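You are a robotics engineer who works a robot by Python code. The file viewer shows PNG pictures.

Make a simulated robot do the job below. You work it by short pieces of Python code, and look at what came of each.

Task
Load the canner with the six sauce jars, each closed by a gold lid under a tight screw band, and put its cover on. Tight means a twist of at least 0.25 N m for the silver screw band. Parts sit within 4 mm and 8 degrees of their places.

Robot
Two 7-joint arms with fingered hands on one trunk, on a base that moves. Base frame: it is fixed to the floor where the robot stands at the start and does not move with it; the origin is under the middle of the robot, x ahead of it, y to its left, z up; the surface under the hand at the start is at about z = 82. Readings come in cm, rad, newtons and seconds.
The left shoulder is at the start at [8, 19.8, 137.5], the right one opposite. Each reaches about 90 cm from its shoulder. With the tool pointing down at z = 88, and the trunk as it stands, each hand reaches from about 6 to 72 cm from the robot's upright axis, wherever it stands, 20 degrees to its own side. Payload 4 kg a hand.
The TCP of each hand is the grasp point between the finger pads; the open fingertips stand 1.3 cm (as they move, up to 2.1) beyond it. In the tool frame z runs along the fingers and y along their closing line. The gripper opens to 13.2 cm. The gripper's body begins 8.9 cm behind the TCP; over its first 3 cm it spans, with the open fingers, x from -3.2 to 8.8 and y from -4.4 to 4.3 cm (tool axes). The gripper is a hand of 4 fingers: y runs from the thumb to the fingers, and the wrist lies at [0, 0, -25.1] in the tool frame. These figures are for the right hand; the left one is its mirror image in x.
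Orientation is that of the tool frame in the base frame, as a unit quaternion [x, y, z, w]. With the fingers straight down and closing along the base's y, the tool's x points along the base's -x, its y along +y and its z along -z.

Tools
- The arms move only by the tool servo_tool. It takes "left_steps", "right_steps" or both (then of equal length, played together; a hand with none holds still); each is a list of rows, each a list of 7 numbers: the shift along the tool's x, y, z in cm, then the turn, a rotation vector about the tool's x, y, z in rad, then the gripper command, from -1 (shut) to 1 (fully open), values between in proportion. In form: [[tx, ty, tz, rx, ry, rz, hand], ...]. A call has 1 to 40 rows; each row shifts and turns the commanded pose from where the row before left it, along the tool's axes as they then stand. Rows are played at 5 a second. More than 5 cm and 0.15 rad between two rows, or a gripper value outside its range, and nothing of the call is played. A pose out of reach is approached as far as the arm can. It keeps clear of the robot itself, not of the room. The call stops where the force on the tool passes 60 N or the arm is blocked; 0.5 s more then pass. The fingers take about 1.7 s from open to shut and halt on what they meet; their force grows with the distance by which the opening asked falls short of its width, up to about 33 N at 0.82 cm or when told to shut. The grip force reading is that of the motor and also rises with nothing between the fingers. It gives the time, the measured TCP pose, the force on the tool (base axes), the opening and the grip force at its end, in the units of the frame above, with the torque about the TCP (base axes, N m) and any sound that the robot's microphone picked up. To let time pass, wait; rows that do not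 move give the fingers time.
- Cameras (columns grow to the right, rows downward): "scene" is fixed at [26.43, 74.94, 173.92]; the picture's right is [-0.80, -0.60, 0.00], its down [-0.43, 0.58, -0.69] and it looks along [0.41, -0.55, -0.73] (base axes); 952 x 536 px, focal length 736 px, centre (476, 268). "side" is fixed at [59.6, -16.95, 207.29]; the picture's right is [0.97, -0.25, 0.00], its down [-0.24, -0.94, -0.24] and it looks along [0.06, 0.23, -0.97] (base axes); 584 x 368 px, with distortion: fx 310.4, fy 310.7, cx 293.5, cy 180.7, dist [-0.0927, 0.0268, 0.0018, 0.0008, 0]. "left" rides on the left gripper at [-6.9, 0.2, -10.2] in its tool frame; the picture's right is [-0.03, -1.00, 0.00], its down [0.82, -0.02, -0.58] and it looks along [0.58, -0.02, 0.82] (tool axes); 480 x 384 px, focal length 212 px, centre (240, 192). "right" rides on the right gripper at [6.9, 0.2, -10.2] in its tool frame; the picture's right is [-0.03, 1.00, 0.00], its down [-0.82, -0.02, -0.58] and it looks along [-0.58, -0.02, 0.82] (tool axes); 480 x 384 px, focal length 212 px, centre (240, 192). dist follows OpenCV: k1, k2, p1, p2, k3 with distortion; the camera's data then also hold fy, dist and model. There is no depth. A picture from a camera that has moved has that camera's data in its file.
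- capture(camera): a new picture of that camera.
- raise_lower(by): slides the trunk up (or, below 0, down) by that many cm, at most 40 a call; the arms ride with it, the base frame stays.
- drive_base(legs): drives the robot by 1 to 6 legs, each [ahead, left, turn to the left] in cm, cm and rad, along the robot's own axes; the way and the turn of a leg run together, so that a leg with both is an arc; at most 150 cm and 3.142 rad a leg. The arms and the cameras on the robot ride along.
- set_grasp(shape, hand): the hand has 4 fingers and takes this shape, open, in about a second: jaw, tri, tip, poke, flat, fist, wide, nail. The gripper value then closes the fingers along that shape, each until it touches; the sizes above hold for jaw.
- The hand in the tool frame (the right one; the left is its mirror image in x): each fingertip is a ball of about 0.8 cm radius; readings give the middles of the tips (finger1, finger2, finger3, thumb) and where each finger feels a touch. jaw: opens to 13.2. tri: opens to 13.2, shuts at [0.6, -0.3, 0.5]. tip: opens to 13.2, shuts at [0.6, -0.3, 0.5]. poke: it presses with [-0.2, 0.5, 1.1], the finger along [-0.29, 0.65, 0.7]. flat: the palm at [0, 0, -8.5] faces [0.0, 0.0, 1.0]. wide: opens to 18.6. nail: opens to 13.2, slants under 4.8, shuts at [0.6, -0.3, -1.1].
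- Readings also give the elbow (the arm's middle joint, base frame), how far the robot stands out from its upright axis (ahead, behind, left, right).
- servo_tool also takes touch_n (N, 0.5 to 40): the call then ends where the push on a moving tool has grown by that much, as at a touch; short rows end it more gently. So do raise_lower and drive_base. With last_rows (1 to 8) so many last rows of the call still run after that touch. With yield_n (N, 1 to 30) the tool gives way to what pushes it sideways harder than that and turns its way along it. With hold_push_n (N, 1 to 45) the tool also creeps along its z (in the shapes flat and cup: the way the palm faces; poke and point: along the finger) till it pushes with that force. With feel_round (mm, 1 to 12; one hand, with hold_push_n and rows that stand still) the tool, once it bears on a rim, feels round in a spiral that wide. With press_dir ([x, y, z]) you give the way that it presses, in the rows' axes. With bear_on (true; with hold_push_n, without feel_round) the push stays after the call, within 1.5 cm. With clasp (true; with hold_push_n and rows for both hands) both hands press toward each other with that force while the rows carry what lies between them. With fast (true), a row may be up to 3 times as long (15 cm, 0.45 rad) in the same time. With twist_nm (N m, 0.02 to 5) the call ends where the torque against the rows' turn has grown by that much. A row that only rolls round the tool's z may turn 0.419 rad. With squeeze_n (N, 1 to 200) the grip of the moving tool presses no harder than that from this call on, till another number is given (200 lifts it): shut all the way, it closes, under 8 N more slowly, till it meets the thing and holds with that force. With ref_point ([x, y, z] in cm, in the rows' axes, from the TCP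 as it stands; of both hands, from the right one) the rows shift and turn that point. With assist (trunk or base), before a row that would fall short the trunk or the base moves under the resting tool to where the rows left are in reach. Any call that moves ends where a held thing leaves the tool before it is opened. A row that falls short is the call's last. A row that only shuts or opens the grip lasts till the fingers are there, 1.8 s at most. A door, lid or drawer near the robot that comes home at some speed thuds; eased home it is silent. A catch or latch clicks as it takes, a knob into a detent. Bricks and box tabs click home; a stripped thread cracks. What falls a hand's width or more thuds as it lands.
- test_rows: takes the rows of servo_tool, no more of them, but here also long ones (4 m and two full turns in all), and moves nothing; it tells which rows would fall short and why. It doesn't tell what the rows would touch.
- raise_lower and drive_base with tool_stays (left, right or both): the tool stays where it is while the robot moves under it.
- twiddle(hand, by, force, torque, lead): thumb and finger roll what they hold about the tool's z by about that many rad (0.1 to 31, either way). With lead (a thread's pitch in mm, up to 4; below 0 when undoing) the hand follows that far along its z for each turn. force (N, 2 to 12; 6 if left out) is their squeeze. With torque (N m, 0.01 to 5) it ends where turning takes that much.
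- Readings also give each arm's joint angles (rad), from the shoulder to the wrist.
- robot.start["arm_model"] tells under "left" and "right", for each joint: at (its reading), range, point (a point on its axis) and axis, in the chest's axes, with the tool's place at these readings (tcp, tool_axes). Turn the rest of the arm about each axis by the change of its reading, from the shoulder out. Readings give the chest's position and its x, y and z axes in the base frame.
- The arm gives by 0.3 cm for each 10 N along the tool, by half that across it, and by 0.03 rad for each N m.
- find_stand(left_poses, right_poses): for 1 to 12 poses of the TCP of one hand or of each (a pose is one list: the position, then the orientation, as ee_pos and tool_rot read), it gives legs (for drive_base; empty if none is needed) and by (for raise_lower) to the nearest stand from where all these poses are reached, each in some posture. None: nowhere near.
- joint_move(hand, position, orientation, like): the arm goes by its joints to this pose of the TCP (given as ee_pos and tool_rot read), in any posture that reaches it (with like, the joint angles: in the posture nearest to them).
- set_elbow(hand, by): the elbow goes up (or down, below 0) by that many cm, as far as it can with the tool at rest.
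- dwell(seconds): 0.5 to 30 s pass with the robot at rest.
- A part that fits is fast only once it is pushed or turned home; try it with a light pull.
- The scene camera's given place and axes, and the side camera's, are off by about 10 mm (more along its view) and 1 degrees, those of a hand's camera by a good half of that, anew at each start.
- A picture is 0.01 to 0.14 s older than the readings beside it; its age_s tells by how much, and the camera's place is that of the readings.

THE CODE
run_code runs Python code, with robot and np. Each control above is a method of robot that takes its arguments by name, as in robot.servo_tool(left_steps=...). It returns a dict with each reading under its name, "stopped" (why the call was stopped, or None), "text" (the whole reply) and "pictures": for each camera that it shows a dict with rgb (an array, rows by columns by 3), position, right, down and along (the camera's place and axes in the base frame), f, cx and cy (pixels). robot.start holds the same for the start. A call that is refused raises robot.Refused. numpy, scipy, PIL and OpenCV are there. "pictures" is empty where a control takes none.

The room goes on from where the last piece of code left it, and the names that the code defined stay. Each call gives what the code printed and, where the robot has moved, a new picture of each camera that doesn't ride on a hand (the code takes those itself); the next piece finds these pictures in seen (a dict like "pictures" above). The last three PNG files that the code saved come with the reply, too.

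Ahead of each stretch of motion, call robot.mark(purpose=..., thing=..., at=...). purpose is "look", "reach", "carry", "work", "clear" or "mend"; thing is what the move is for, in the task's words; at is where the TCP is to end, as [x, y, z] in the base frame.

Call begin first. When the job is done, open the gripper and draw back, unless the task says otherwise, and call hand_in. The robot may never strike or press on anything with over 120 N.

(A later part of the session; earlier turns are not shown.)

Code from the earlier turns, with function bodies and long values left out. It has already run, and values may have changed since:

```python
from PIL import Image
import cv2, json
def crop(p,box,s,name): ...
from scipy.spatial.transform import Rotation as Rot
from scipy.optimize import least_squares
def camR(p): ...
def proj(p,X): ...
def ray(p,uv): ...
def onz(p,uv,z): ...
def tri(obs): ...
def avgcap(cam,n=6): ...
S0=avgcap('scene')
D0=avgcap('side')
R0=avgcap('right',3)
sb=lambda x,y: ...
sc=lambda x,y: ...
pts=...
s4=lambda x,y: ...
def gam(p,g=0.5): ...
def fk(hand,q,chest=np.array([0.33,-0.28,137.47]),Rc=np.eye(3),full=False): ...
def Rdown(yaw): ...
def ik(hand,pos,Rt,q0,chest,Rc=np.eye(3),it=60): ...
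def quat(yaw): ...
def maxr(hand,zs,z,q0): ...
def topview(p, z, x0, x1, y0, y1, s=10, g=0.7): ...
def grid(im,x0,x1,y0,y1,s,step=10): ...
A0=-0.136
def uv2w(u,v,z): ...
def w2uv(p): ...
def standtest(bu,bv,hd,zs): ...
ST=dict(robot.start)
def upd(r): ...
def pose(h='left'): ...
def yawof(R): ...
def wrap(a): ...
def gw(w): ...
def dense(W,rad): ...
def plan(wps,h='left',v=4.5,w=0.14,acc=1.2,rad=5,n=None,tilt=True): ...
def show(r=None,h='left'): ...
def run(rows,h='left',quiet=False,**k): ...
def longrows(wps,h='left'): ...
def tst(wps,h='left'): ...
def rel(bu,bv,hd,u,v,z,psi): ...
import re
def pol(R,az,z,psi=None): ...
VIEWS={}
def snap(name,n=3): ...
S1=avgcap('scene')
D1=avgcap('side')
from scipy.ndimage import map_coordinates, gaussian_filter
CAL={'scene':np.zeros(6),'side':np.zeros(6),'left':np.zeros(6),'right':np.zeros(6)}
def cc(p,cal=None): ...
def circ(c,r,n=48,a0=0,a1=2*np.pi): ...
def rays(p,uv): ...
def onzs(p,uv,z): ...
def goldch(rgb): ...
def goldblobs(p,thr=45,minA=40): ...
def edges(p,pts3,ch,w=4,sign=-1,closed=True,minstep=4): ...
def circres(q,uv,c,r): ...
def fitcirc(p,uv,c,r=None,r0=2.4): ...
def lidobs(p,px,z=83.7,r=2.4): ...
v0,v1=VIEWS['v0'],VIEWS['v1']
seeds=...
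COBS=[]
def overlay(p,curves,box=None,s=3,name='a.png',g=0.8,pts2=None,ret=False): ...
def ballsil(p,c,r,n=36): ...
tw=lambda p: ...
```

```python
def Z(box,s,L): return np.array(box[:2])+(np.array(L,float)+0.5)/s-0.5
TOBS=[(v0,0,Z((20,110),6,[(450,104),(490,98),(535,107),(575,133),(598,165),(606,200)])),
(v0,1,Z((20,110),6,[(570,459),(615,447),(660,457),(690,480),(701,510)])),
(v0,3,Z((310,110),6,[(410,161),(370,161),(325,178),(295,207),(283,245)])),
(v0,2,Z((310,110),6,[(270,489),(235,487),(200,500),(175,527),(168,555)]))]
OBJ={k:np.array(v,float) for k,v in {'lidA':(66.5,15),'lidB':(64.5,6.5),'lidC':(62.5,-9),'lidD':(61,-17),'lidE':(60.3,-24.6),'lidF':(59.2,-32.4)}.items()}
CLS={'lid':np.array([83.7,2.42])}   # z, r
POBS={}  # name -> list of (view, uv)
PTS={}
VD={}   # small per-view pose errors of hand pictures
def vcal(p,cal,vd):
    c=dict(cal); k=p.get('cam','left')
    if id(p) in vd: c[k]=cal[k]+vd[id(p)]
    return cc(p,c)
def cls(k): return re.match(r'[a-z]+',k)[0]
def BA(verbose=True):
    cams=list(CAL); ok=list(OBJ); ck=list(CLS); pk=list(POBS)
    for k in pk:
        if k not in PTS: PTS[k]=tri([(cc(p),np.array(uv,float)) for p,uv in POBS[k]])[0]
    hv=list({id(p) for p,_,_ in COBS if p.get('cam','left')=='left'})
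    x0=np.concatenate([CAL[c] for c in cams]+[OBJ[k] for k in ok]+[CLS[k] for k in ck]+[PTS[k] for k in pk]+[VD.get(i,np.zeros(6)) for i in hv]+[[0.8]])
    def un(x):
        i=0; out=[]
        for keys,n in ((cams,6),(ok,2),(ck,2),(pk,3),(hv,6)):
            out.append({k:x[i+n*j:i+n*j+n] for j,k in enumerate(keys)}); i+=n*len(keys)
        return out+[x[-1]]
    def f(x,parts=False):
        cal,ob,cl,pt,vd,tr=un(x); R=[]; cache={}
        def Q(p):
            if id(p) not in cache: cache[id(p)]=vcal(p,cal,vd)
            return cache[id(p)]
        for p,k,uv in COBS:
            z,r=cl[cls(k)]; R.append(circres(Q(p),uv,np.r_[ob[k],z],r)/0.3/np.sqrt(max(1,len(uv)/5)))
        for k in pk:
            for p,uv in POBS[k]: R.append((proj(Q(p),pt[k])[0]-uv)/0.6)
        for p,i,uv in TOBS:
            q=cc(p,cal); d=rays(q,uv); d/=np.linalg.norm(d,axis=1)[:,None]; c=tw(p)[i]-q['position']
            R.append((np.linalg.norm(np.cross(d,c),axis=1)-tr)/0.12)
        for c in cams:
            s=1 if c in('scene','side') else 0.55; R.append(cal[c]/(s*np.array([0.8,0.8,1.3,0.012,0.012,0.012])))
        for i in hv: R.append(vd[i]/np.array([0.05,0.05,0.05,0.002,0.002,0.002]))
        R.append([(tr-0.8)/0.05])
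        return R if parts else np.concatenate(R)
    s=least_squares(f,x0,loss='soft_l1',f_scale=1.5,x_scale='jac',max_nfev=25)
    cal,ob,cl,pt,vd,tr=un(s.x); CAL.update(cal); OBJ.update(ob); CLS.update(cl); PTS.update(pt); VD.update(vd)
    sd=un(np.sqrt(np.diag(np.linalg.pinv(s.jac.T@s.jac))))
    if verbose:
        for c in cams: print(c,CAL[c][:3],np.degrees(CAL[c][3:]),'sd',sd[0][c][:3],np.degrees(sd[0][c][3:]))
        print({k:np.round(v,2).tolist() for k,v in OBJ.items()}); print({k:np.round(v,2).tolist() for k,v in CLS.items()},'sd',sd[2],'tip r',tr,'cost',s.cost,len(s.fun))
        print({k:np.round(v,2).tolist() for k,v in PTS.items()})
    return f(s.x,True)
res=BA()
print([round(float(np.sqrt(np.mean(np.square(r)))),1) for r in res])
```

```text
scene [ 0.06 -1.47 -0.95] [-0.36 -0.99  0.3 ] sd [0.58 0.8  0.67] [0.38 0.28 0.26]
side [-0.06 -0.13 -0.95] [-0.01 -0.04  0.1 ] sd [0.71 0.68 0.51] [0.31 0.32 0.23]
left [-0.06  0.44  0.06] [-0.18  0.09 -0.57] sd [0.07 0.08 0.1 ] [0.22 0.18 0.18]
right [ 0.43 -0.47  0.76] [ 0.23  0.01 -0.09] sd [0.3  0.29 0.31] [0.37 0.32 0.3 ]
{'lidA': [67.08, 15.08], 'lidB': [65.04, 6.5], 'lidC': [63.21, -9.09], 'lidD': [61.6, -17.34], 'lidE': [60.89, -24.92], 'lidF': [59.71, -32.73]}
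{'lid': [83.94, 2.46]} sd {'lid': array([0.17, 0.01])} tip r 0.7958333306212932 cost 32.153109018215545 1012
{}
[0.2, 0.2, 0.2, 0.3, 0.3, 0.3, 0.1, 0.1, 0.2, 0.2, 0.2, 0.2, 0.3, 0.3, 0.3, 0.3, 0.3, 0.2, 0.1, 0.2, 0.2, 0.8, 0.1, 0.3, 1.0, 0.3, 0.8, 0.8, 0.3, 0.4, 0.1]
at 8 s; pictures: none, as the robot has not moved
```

```python
def vc(p): return vcal(p,CAL,VD)
def rrect(c,a,b,rc,yaw,step=0.25):
    P=[]
    for k,(sx,sy) in enumerate([(1,1),(-1,1),(-1,-1),(1,-1)]):
        for t in np.linspace(k*np.pi/2,(k+1)*np.pi/2,12): P.append([sx*(a/2-rc)+rc*np.cos(t),sy*(b/2-rc)+rc*np.sin(t)])
    P=np.array(P+[P[0]]); s=np.r_[0,np.cumsum(np.linalg.norm(np.diff(P,axis=0),axis=1))]; ss=np.linspace(0,s[-1],int(s[-1]/step),endpoint=False)
    P=np.stack([np.interp(ss,s,P[:,0]),np.interp(ss,s,P[:,1]),0*ss],1)
    return Rot.from_euler('z',yaw).apply(P)+np.array(c)
j1o=Z((100,0),7,[(250,182),(190,197),(135,250),(107,330),(110,410),(140,495),(200,580),(280,640),(360,660),(430,645)])
j1i=Z((100,0),7,[(350,250),(420,310),(470,400),(488,480),(465,560)])
j2o=Z((120,135),6,[(216,365),(235,420),(285,460),(345,474),(410,455),(452,405)])
for z in (90.5,91,91.5):
    print(z,fitcirc(v1,j1o,np.array([55,-11.5,z]))[:2],fitcirc(v1,j1i,np.array([55,-11.5,z]))[:2],fitcirc(v1,j2o,np.array([68,-18,z]))[:2])
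for k in ('jar1','jar2','jar3','jar4','jar5','jar6','knob','bandA','bandB','bandC','bandD','bandF'):
    a,b=pts[k]; print(k,*tri([(cc(S0),np.array(sb(*a))-0.33),(cc(D0),np.array(sc(*b))-0.37)]))
crop(gam(S0,0.7),(515,95,690,290),6,'a.png')
```

```text
90.5 (array([ 55.13, -11.43,  90.5 ]), np.float64(2.5201535591651507)) (array([ 55.08, -11.55,  90.5 ]), np.float64(2.130555414591712)) (array([ 68.49, -18.38,  90.5 ]), np.float64(2.3792542149183578))
91 (array([ 55.19, -11.25,  91.  ]), np.float64(2.4613579590839803)) (array([ 55.14, -11.36,  91.  ]), np.float64(2.080849199179425)) (array([ 68.23, -17.91,  91.  ]), np.float64(2.4238795640822026))
91.5 (array([ 55.24, -11.06,  91.5 ]), np.float64(2.40256236093042)) (array([ 55.2 , -11.17,  91.5 ]), np.float64(2.0311429509880843)) (array([ 67.97, -17.56,  91.5 ]), np.float64(2.365979247287213))
jar1 [ 55.28 -11.44  91.11] [array([-0.3, -0.1]), array([-0.1,  0.1])]
jar2 [ 68.21 -18.01  90.98] [array([0.5, 0.1]), array([ 0.2, -0.1])]
jar3 [ 74.63 -19.71  91.13] [array([0.4, 0.1]), array([ 0.2, -0.1])]
jar4 [ 83.99 -21.18  90.95] [array([0.3, 0.1]), array([ 0.1, -0.1])]
jar5 [ 82.85 -28.83  90.96] [array([-0., -0.]), array([-0.,  0.])]
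jar6 [ 81.74 -36.76  90.92] [array([-0.1, -0. ]), array([-0.1,  0. ])]
knob [82.09  0.64 86.17] [array([-0.1, -0. ]), array([-0.,  0.])]
bandA [57.88 12.85 84.13] [array([0.1, 0. ]), array([ 0., -0.])]
bandB [57.66  6.13 84.03] [array([-0.3, -0.1]), array([-0.1,  0.1])]
bandC [55.42 -3.66 84.05] [array([0.2, 0. ]), array([ 0.1, -0. ])]
bandD [ 53.07 -20.32  84.06] [array([0., 0.]), array([ 0., -0.])]
bandF [ 66.54 -30.79  83.87] [array([0., 0.]), array([ 0., -0.])]
at 8 s; pictures: a.png
```

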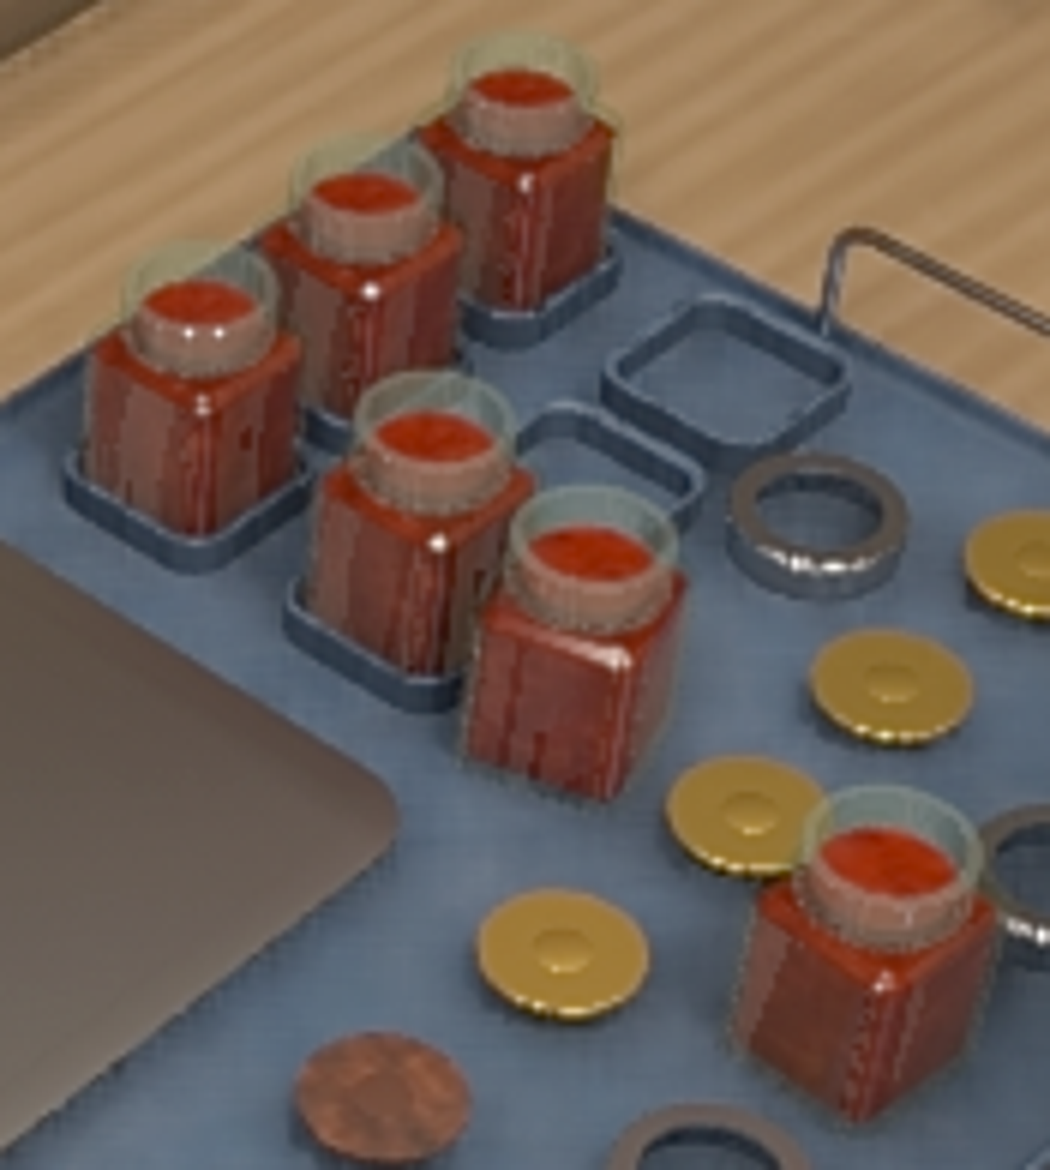

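```python
JAR={'jar1':[55.2,-11.25,-0.20],'jar2':[68.2,-17.9,0.25],'jar3':[74.6,-19.6,A0],'jar4':[84.0,-21.1,A0],'jar5':[82.85,-28.8,A0],'jar6':[81.75,-36.7,A0]}
JW,JH,JS=5.2,8.1,6.1
def jarcurves(x,y,yaw,zt=91.1):
    return [circ([x,y,zt],2.45,40),rrect([x,y,zt-JH+JS],JW,JW,0.6,yaw,0.4),rrect([x,y,zt-JH],JW,JW,0.6,yaw,0.4)]
def jc(names):
    c=[jarcurves(*JAR[k]) for k in names]; return [np.vstack([a[i] for a in c]) for i in range(3)]
overlay(v1,jc(['jar1']),(100,0,220,110),8,'a.png')
overlay(v1,jc(['jar2','jar4']),(140,135,260,300),6,'b.png')
overlay(S0,jc(['jar1','jar2','jar4','jar6']),(515,95,690,290),6,'c.png')
```

```text
at 8 s; pictures: a.png, b.png, c.png
```

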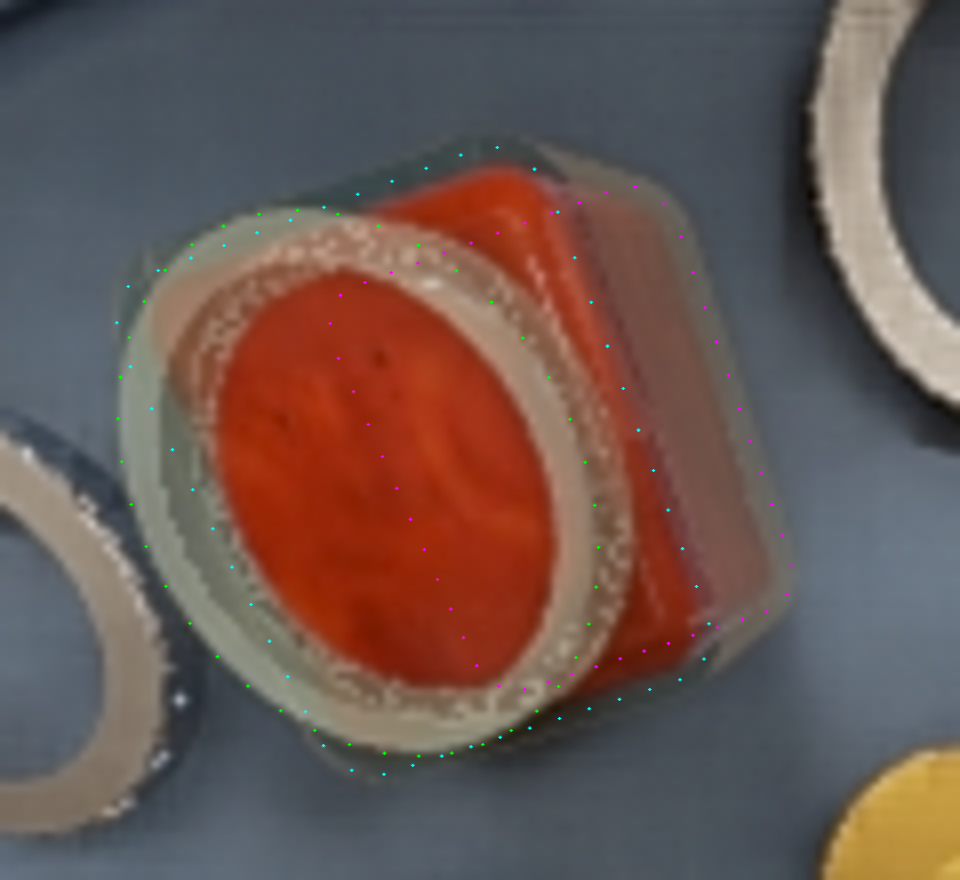

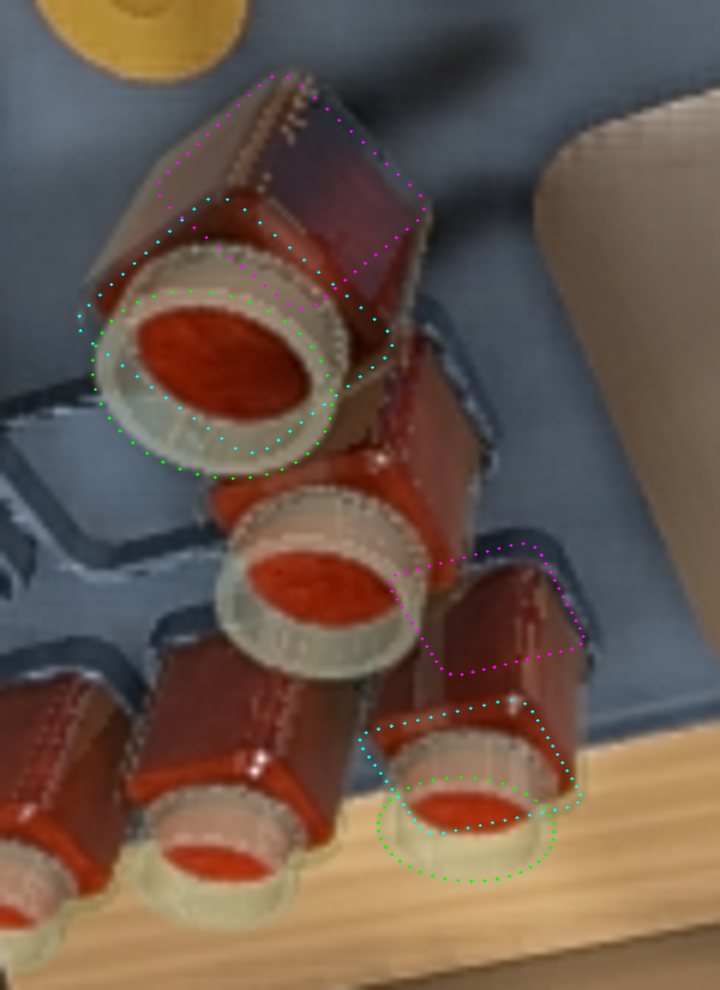

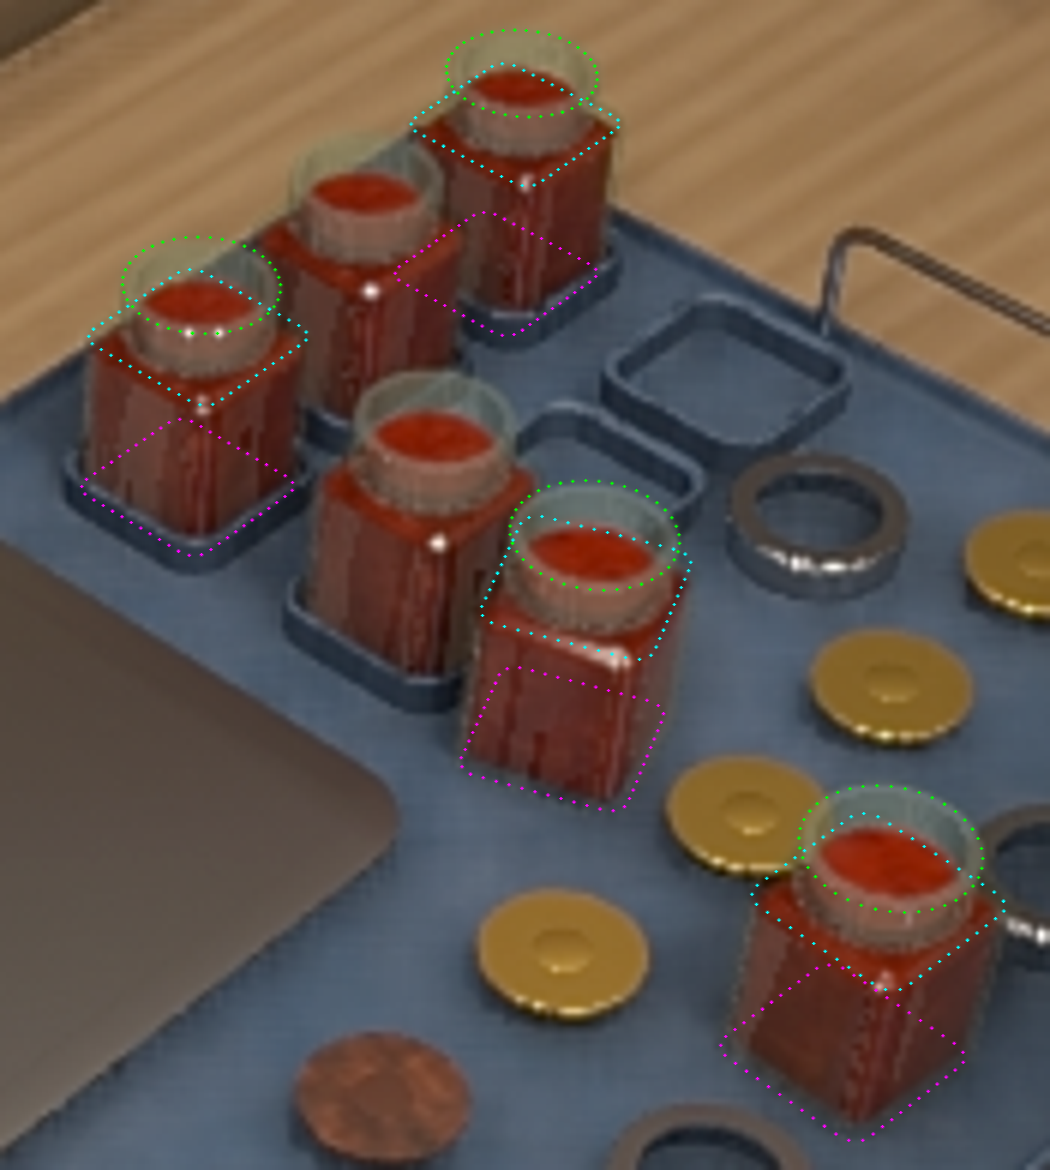

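```python
def polyres(q,uv,curve):
    a=proj(q,curve); b=np.roll(a,-1,0); d=b-a
    t=np.clip(np.einsum('ijk,jk->ij',uv[:,None]-a[None],d)/(d*d).sum(1),0,1)
    e=uv[:,None]-(a[None]+t[...,None]*d[None]); dist=np.linalg.norm(e,axis=2); j=dist.argmin(1); i=np.arange(len(uv))
    return dist[i,j]*np.sign(e[i,j,0]*d[j,1]-e[i,j,1]*d[j,0])
rimS=Z((190,295),4,[(82,570),(92,535),(125,500),(300,373),(500,228),(690,94),(745,77),(790,93),(900,186),(1020,290),(1100,358),(1116,395),(1095,435),(950,560),(700,770),(490,945),(435,962),(385,935),(250,780),(100,612)])
rimD=Z((230,20),4,[(140,207),(210,199),(290,191),(310,207),(322,290),(333,360),(341,420),(325,437),(240,443),(160,450),(137,435),(130,340),(122,230)])
def frim(x): 
    c=rrect([x[0],x[1],x[2]],x[4],x[5],x[6],x[3]); return np.r_[polyres(cc(S0),rimS,c),polyres(cc(D0),rimD,c)*1.5]
s=least_squares(frim,[72.5,44.5,92.5,A0,20,30,2]); print(s.x,s.x[3],np.abs(s.fun).max()); RIM=s.x
pk={'FL':[(231,685),(255,645),(300,610),(355,574),(400,590),(440,635),(463,675),(440,708),(385,750),(325,785),(285,758),(250,718)],
'FM':[(449,515),(475,480),(520,447),(570,416),(610,432),(650,472),(671,508),(650,540),(600,578),(548,610),(505,585),(468,545)],
'FR':[(652,358),(675,328),(715,298),(765,269),(805,285),(845,320),(866,352),(845,385),(800,420),(755,450),(712,428),(672,388)],
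'NR':[(817,520),(840,487),(885,452),(935,424),(975,440),(1010,472),(838,552),(875,590)],
'NM':[(613,685),(640,650),(690,610),(738,579),(778,598),(812,635),(635,722),(665,757)],
'NL':[(391,875),(415,835),(470,790),(528,749),(570,768),(602,805),(412,910),(440,943)]}
PKN={'FL':(1,1),'FM':(1,0),'FR':(1,-1),'NL':(-1,1),'NM':(-1,0),'NR':(-1,-1)}
def pkc(x,k):
    i,j=PKN[k]; return np.array([x[0],x[1],x[2]])+Rot.from_euler('z',x[3]).apply([i*x[4]/2,j*x[5],0])
def fp(x):
    return np.concatenate([polyres(cc(S0),Z((190,295),4,pk[k]),rrect(pkc([RIM[0],RIM[1],x[0],x[1],x[2],x[3]],k),x[4],x[4],x[5],x[1])) for k in pk])
s=least_squares(fp,[85,A0,9,9,6,1]); print(s.x,s.x[1],np.abs(s.fun).max(),np.std(s.fun)); PK=s.x
cs=[rrect(RIM[:3],RIM[4],RIM[5],RIM[6],RIM[3],0.5),np.vstack([rrect(pkc([RIM[0],RIM[1],*PK[:4]],k),PK[4],PK[4],PK[5],PK[1],0.4) for k in pk]),
 np.vstack([rrect(pkc([RIM[0],RIM[1],82.5,*PK[1:4]],k),PK[4]-0.3,PK[4]-0.3,PK[5]-0.15,PK[1],0.4) for k in pk]),rrect([RIM[0],RIM[1],82],RIM[4],RIM[5],RIM[6],RIM[3],0.5)]
overlay(S0,cs,(190,295,490,536),4,'a.png'); overlay(D0,cs[:2],(250,55,325,150),10,'b.png')
```

```text
[72.7  44.8  93.32 -0.14 20.57 28.51  2.36] -0.13837611295787078 1.5448108227458541
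[85.29 -0.14  9.47  9.01  6.36  1.34] -0.14263856023463667 1.1568660136027384 0.39878765863605076
at 8 s; pictures: a.png, b.png
```

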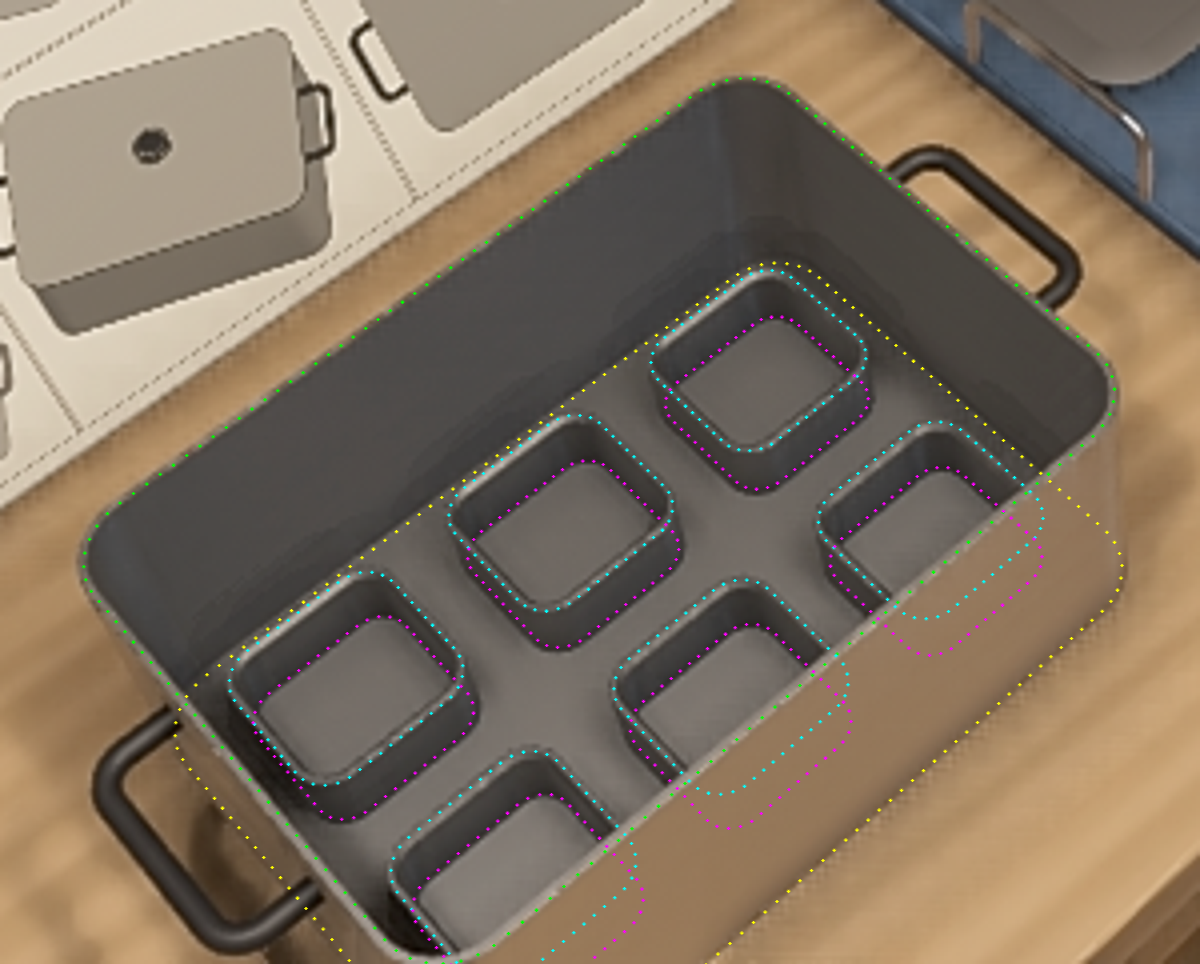

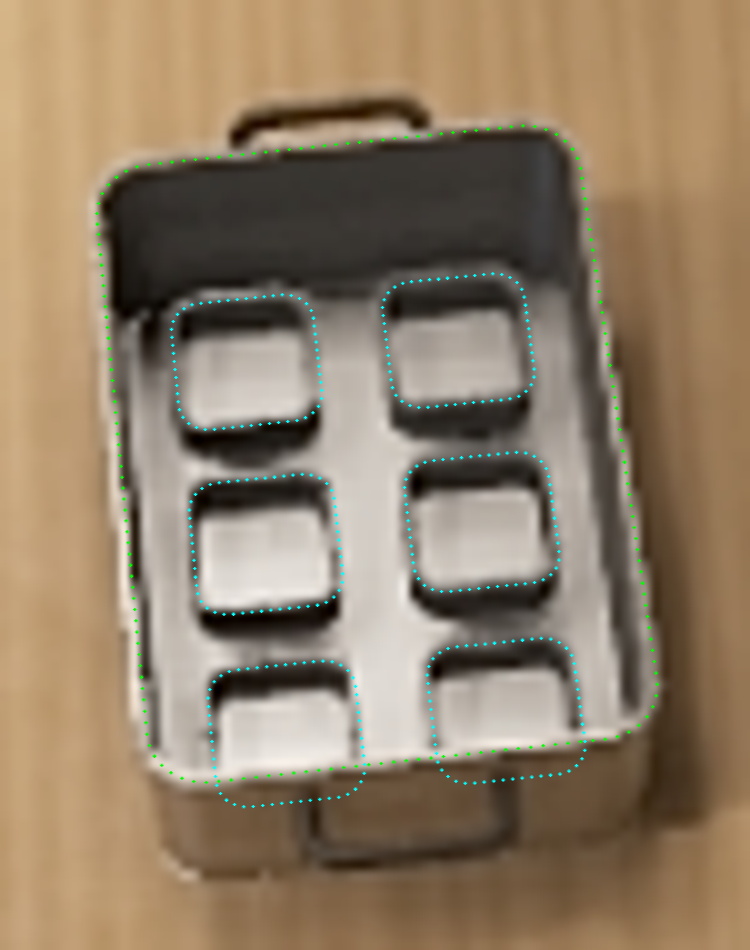

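```python
def toolpt(p,uv,x):
    q=cc(p); o=p['Rt'].T@(q['position']-p['tcp']); d=p['Rt'].T@rays(q,[uv])[0]; return o+d*(x-o[0])/d[0]
print('knuckles open',toolpt(v0,(80.8,142.5),-2.65),toolpt(v0,(55.8,182.5),-2.7))
JAR['jar2']=[68.15,-17.85,0.24]
x,y,a=JAR['jar2']
robot.mark(purpose='reach',thing='first sauce jar',at=[x,y,90.5])
r=run(plan([[x,y,96,np.pi+a,gw(5.8)]]))
v2=snap('v2'); print(ST['left_fingertips'])
overlay(v2,jc(['jar2','jar3']),None,2.5,'a.png')
S2=avgcap('scene',3); S2['cam']='scene'
overlay(S2,[ballsil(S2,c,0.8,16) for c in tw(v2)],(540,60,700,240),6,'b.png')
```

```text
knuckles open [-2.65  7.   -1.63] [-2.7   5.79 -4.84]
t10.6 stop: None | pos [ 68.36 -17.99  95.96] yaw -2.899 z [-0.4  0.3] F [0.0, -0.7, 0.5] T [-0.02, -0.01, 0.01] w 5.84 gf 0.1 q [-0.24 -0.39  1.11  1.28  2.04  2.65  1.45] chest 137.86
   > left joints allow a turn about the tool's z of: [4.712, -1.745]
[[-1.86, 3.69, 0.55], [1.82, 3.69, 0.52], [1.8, -3.67, 0.56], [-1.8, -3.65, 0.49]]
at 11 s; pictures: scene, side, a.png, b.png
```

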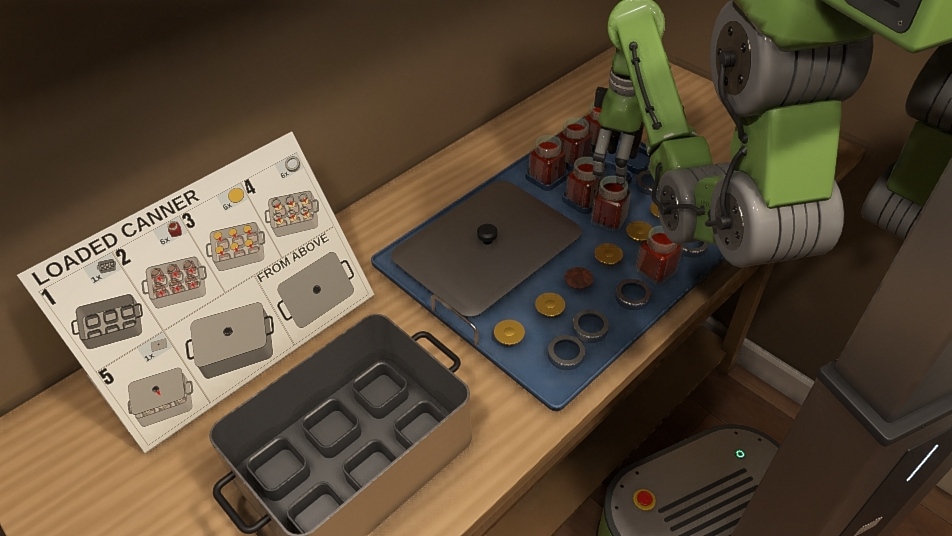

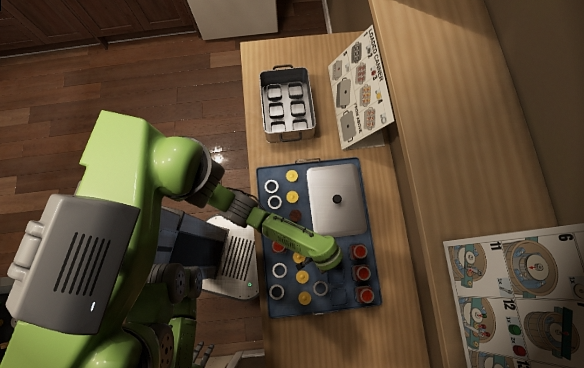

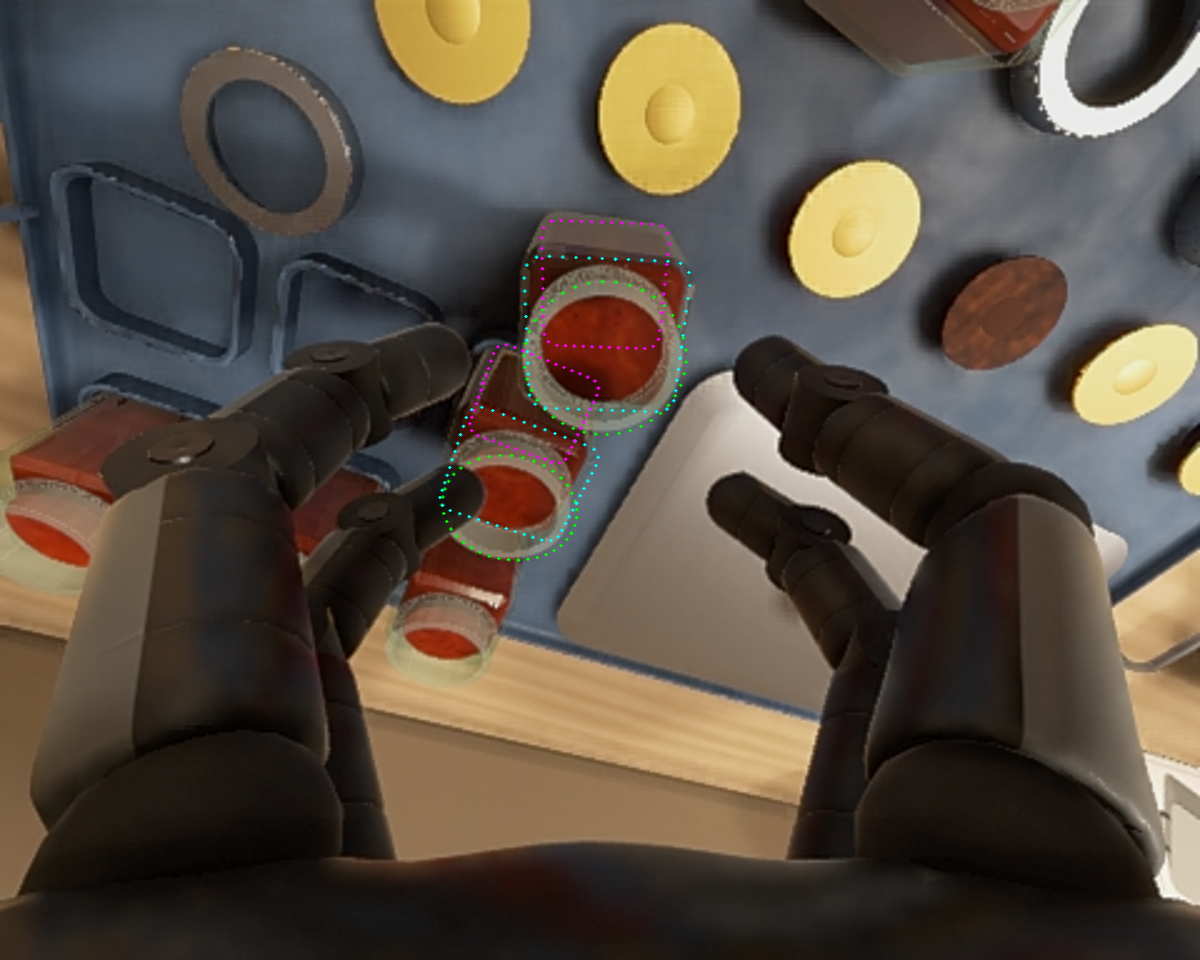

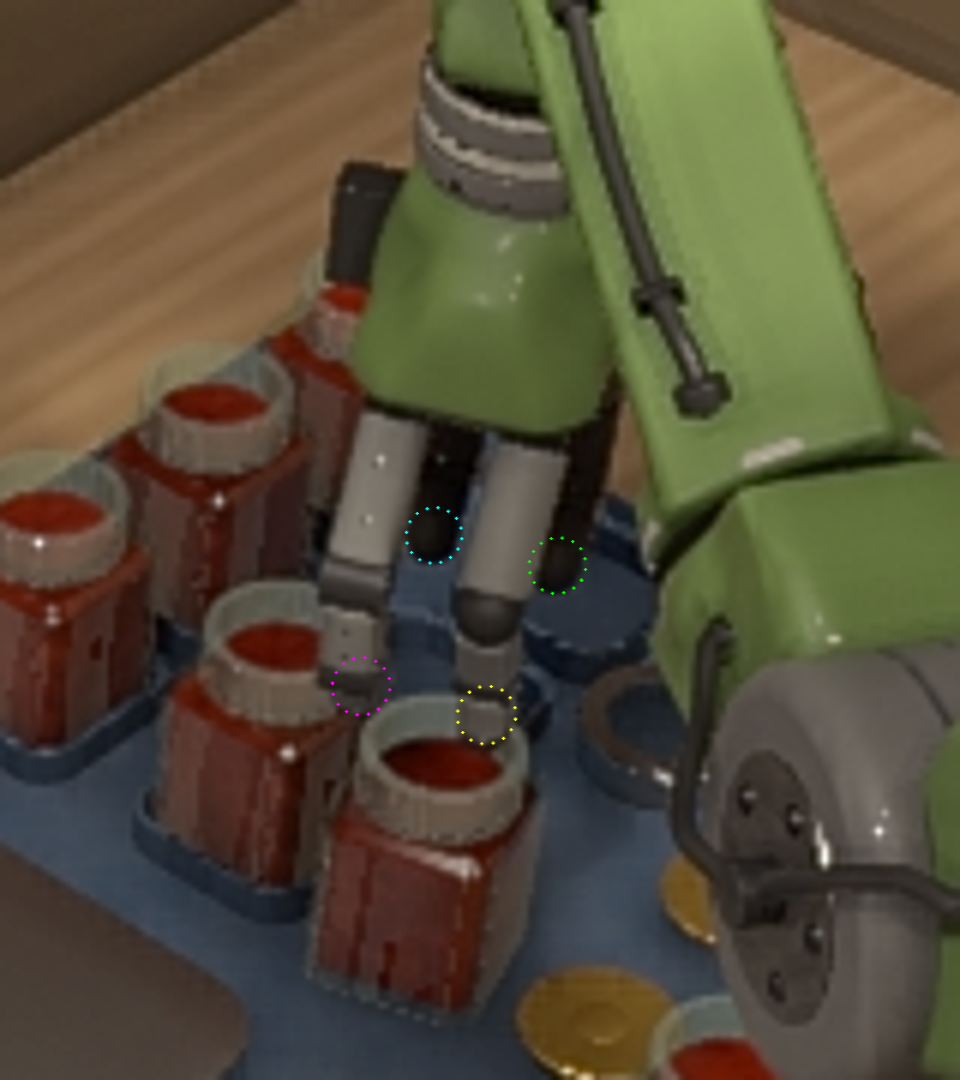

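```python
for k,px in {'lidD':(268,45),'lidC':(342,92),'lidB':(454,150),'lidE':(181,8)}.items():
    uv,c,r_,e=lidobs(v2,px,CLS['lid'][0]); COBS.append((v2,k,uv)); print(k,len(uv),c,r_,e)
res=BA()
print('knuckles w5.8',toolpt(v2,(130.8,141.6),-2.55),toolpt(v2,(70.8,179.6),-2.7),toolpt(v2,(335.5,152.4),-2.55))
print('far finger',toolpt(v2,(149,205),1.05),toolpt(v2,(327,208),1.05))
print('knuckles open',toolpt(v0,(80.8,142.5),-2.55),toolpt(v0,(55.8,182.5),-2.7))
overlay(v2,[ballsil(v2,c,0.8) for c in tw(v2)],(0,110,240,330),5,'a.png',0.5)
overlay(v2,[ballsil(v2,c,0.8) for c in tw(v2)],(240,110,480,330),5,'b.png',0.5)
```

```text
lidD 48 [ 61.63 -17.37  83.94] 2.44497363028873 0.09016575592053044
lidC 48 [63.22 -9.15 83.94] 2.4629297742671903 0.11482812461367561
lidB 40 [65.04  6.34 83.94] 2.4933480330632083 0.2089716361786999
lidE 25 [ 60.9  -24.92  83.94] 2.4573276606598906 0.07348994285035669
scene [ 0.08 -1.41 -1.09] [-0.35 -1.01  0.32] sd [0.55 0.77 0.62] [0.37 0.26 0.23]
side [-0.06 -0.15 -1.03] [-0.01 -0.04  0.11] sd [0.71 0.68 0.42] [0.31 0.32 0.19]
left [-0.06  0.46  0.06] [-0.11  0.12 -0.56] sd [0.06 0.08 0.1 ] [0.18 0.13 0.14]
right [ 0.37 -0.48  0.75] [ 0.24 -0.   -0.12] sd [0.24 0.28 0.31] [0.37 0.32 0.3 ]
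{'lidA': [67.09, 15.11], 'lidB': [65.04, 6.51], 'lidC': [63.21, -9.08], 'lidD': [61.6, -17.35], 'lidE': [60.87, -24.94], 'lidF': [59.7, -32.75]}
{'lid': [83.86, 2.47]} sd {'lid': array([0.14, 0.01])} tip r 0.7963089045704375 cost 40.202437164312634 1179
{}
knuckles w5.8 [-2.55  5.22 -0.72] [-2.7   5.63 -4.35] [-2.55 -4.44 -1.13]
far finger [ 1.05  5.01 -1.05] [ 1.05 -5.14 -0.84]
knuckles open [-2.55  7.17 -1.41] [-2.7   5.78 -4.85]
at 11 s; pictures: a.png, b.png
```

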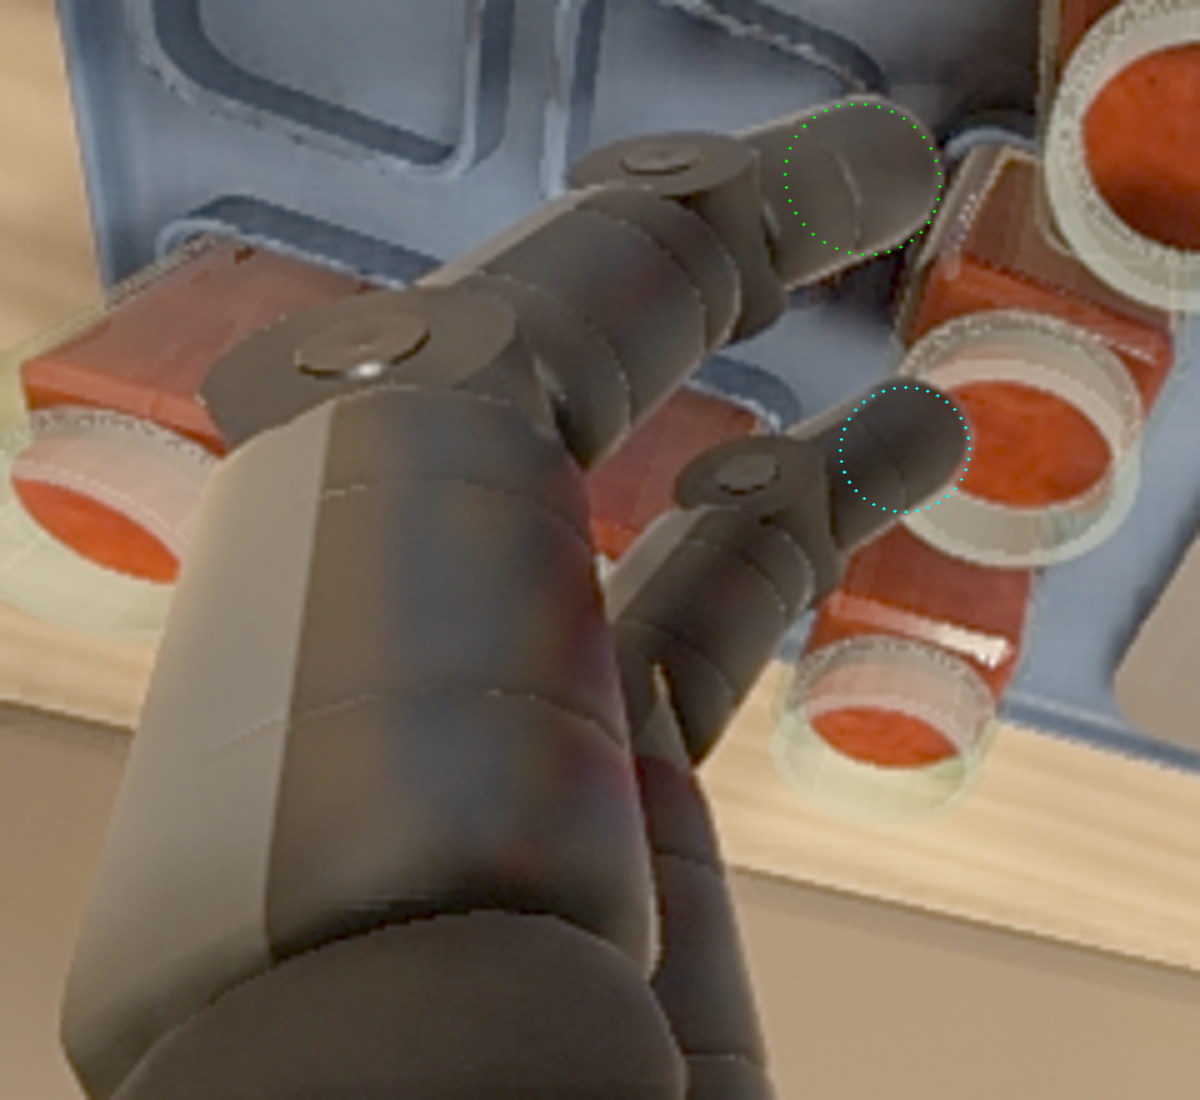

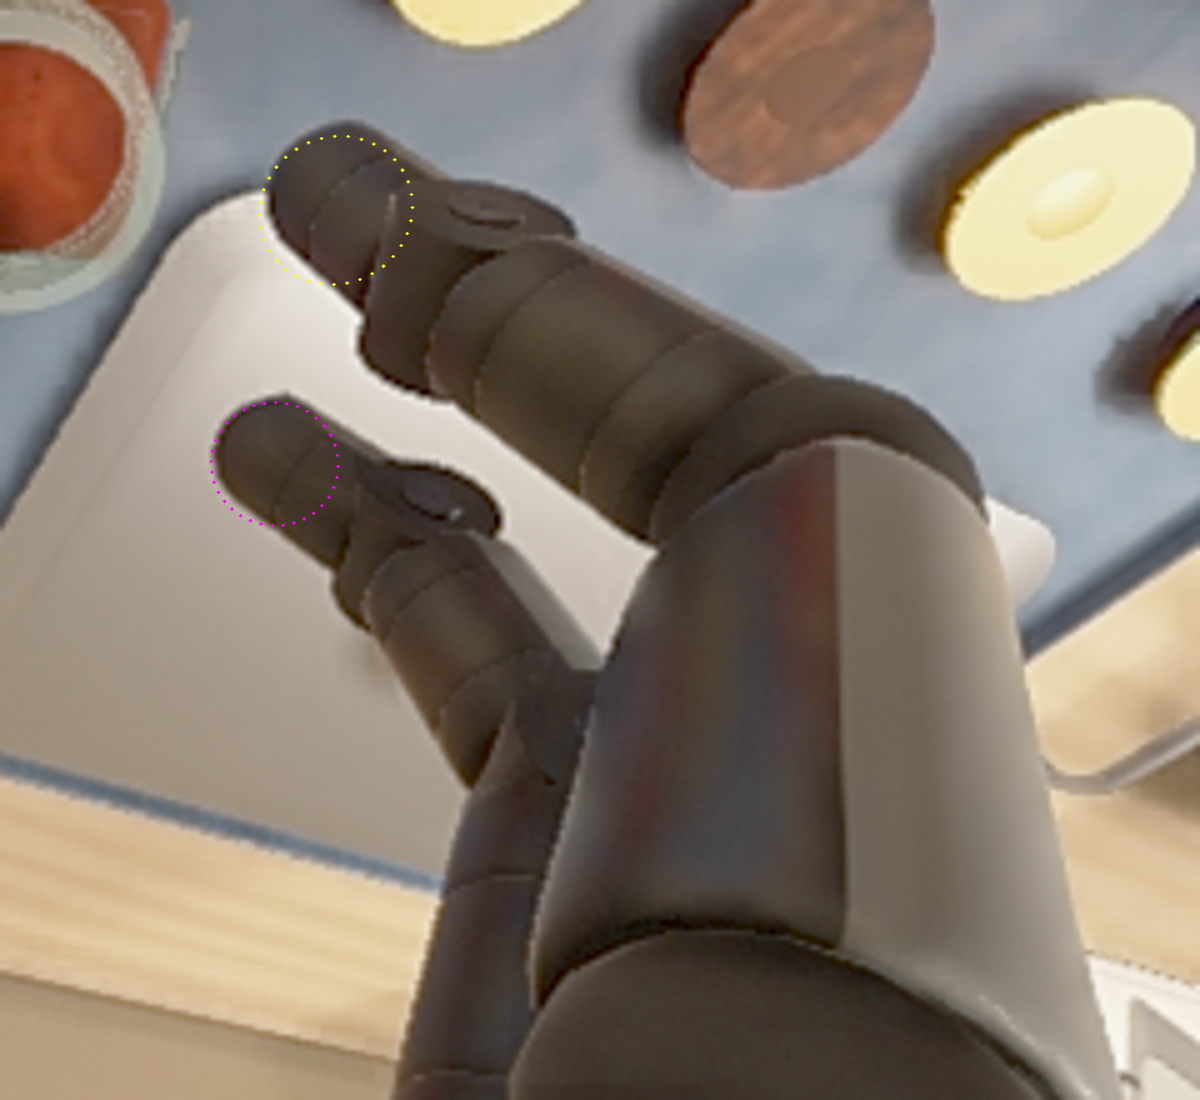

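```python
crop(gam(v2,0.7),(0,0,200,170),6,'a.png')
crop(gam(v2,0.7),(190,70,300,190),9,'b.png')
```

```text
at 11 s; pictures: a.png, b.png
```

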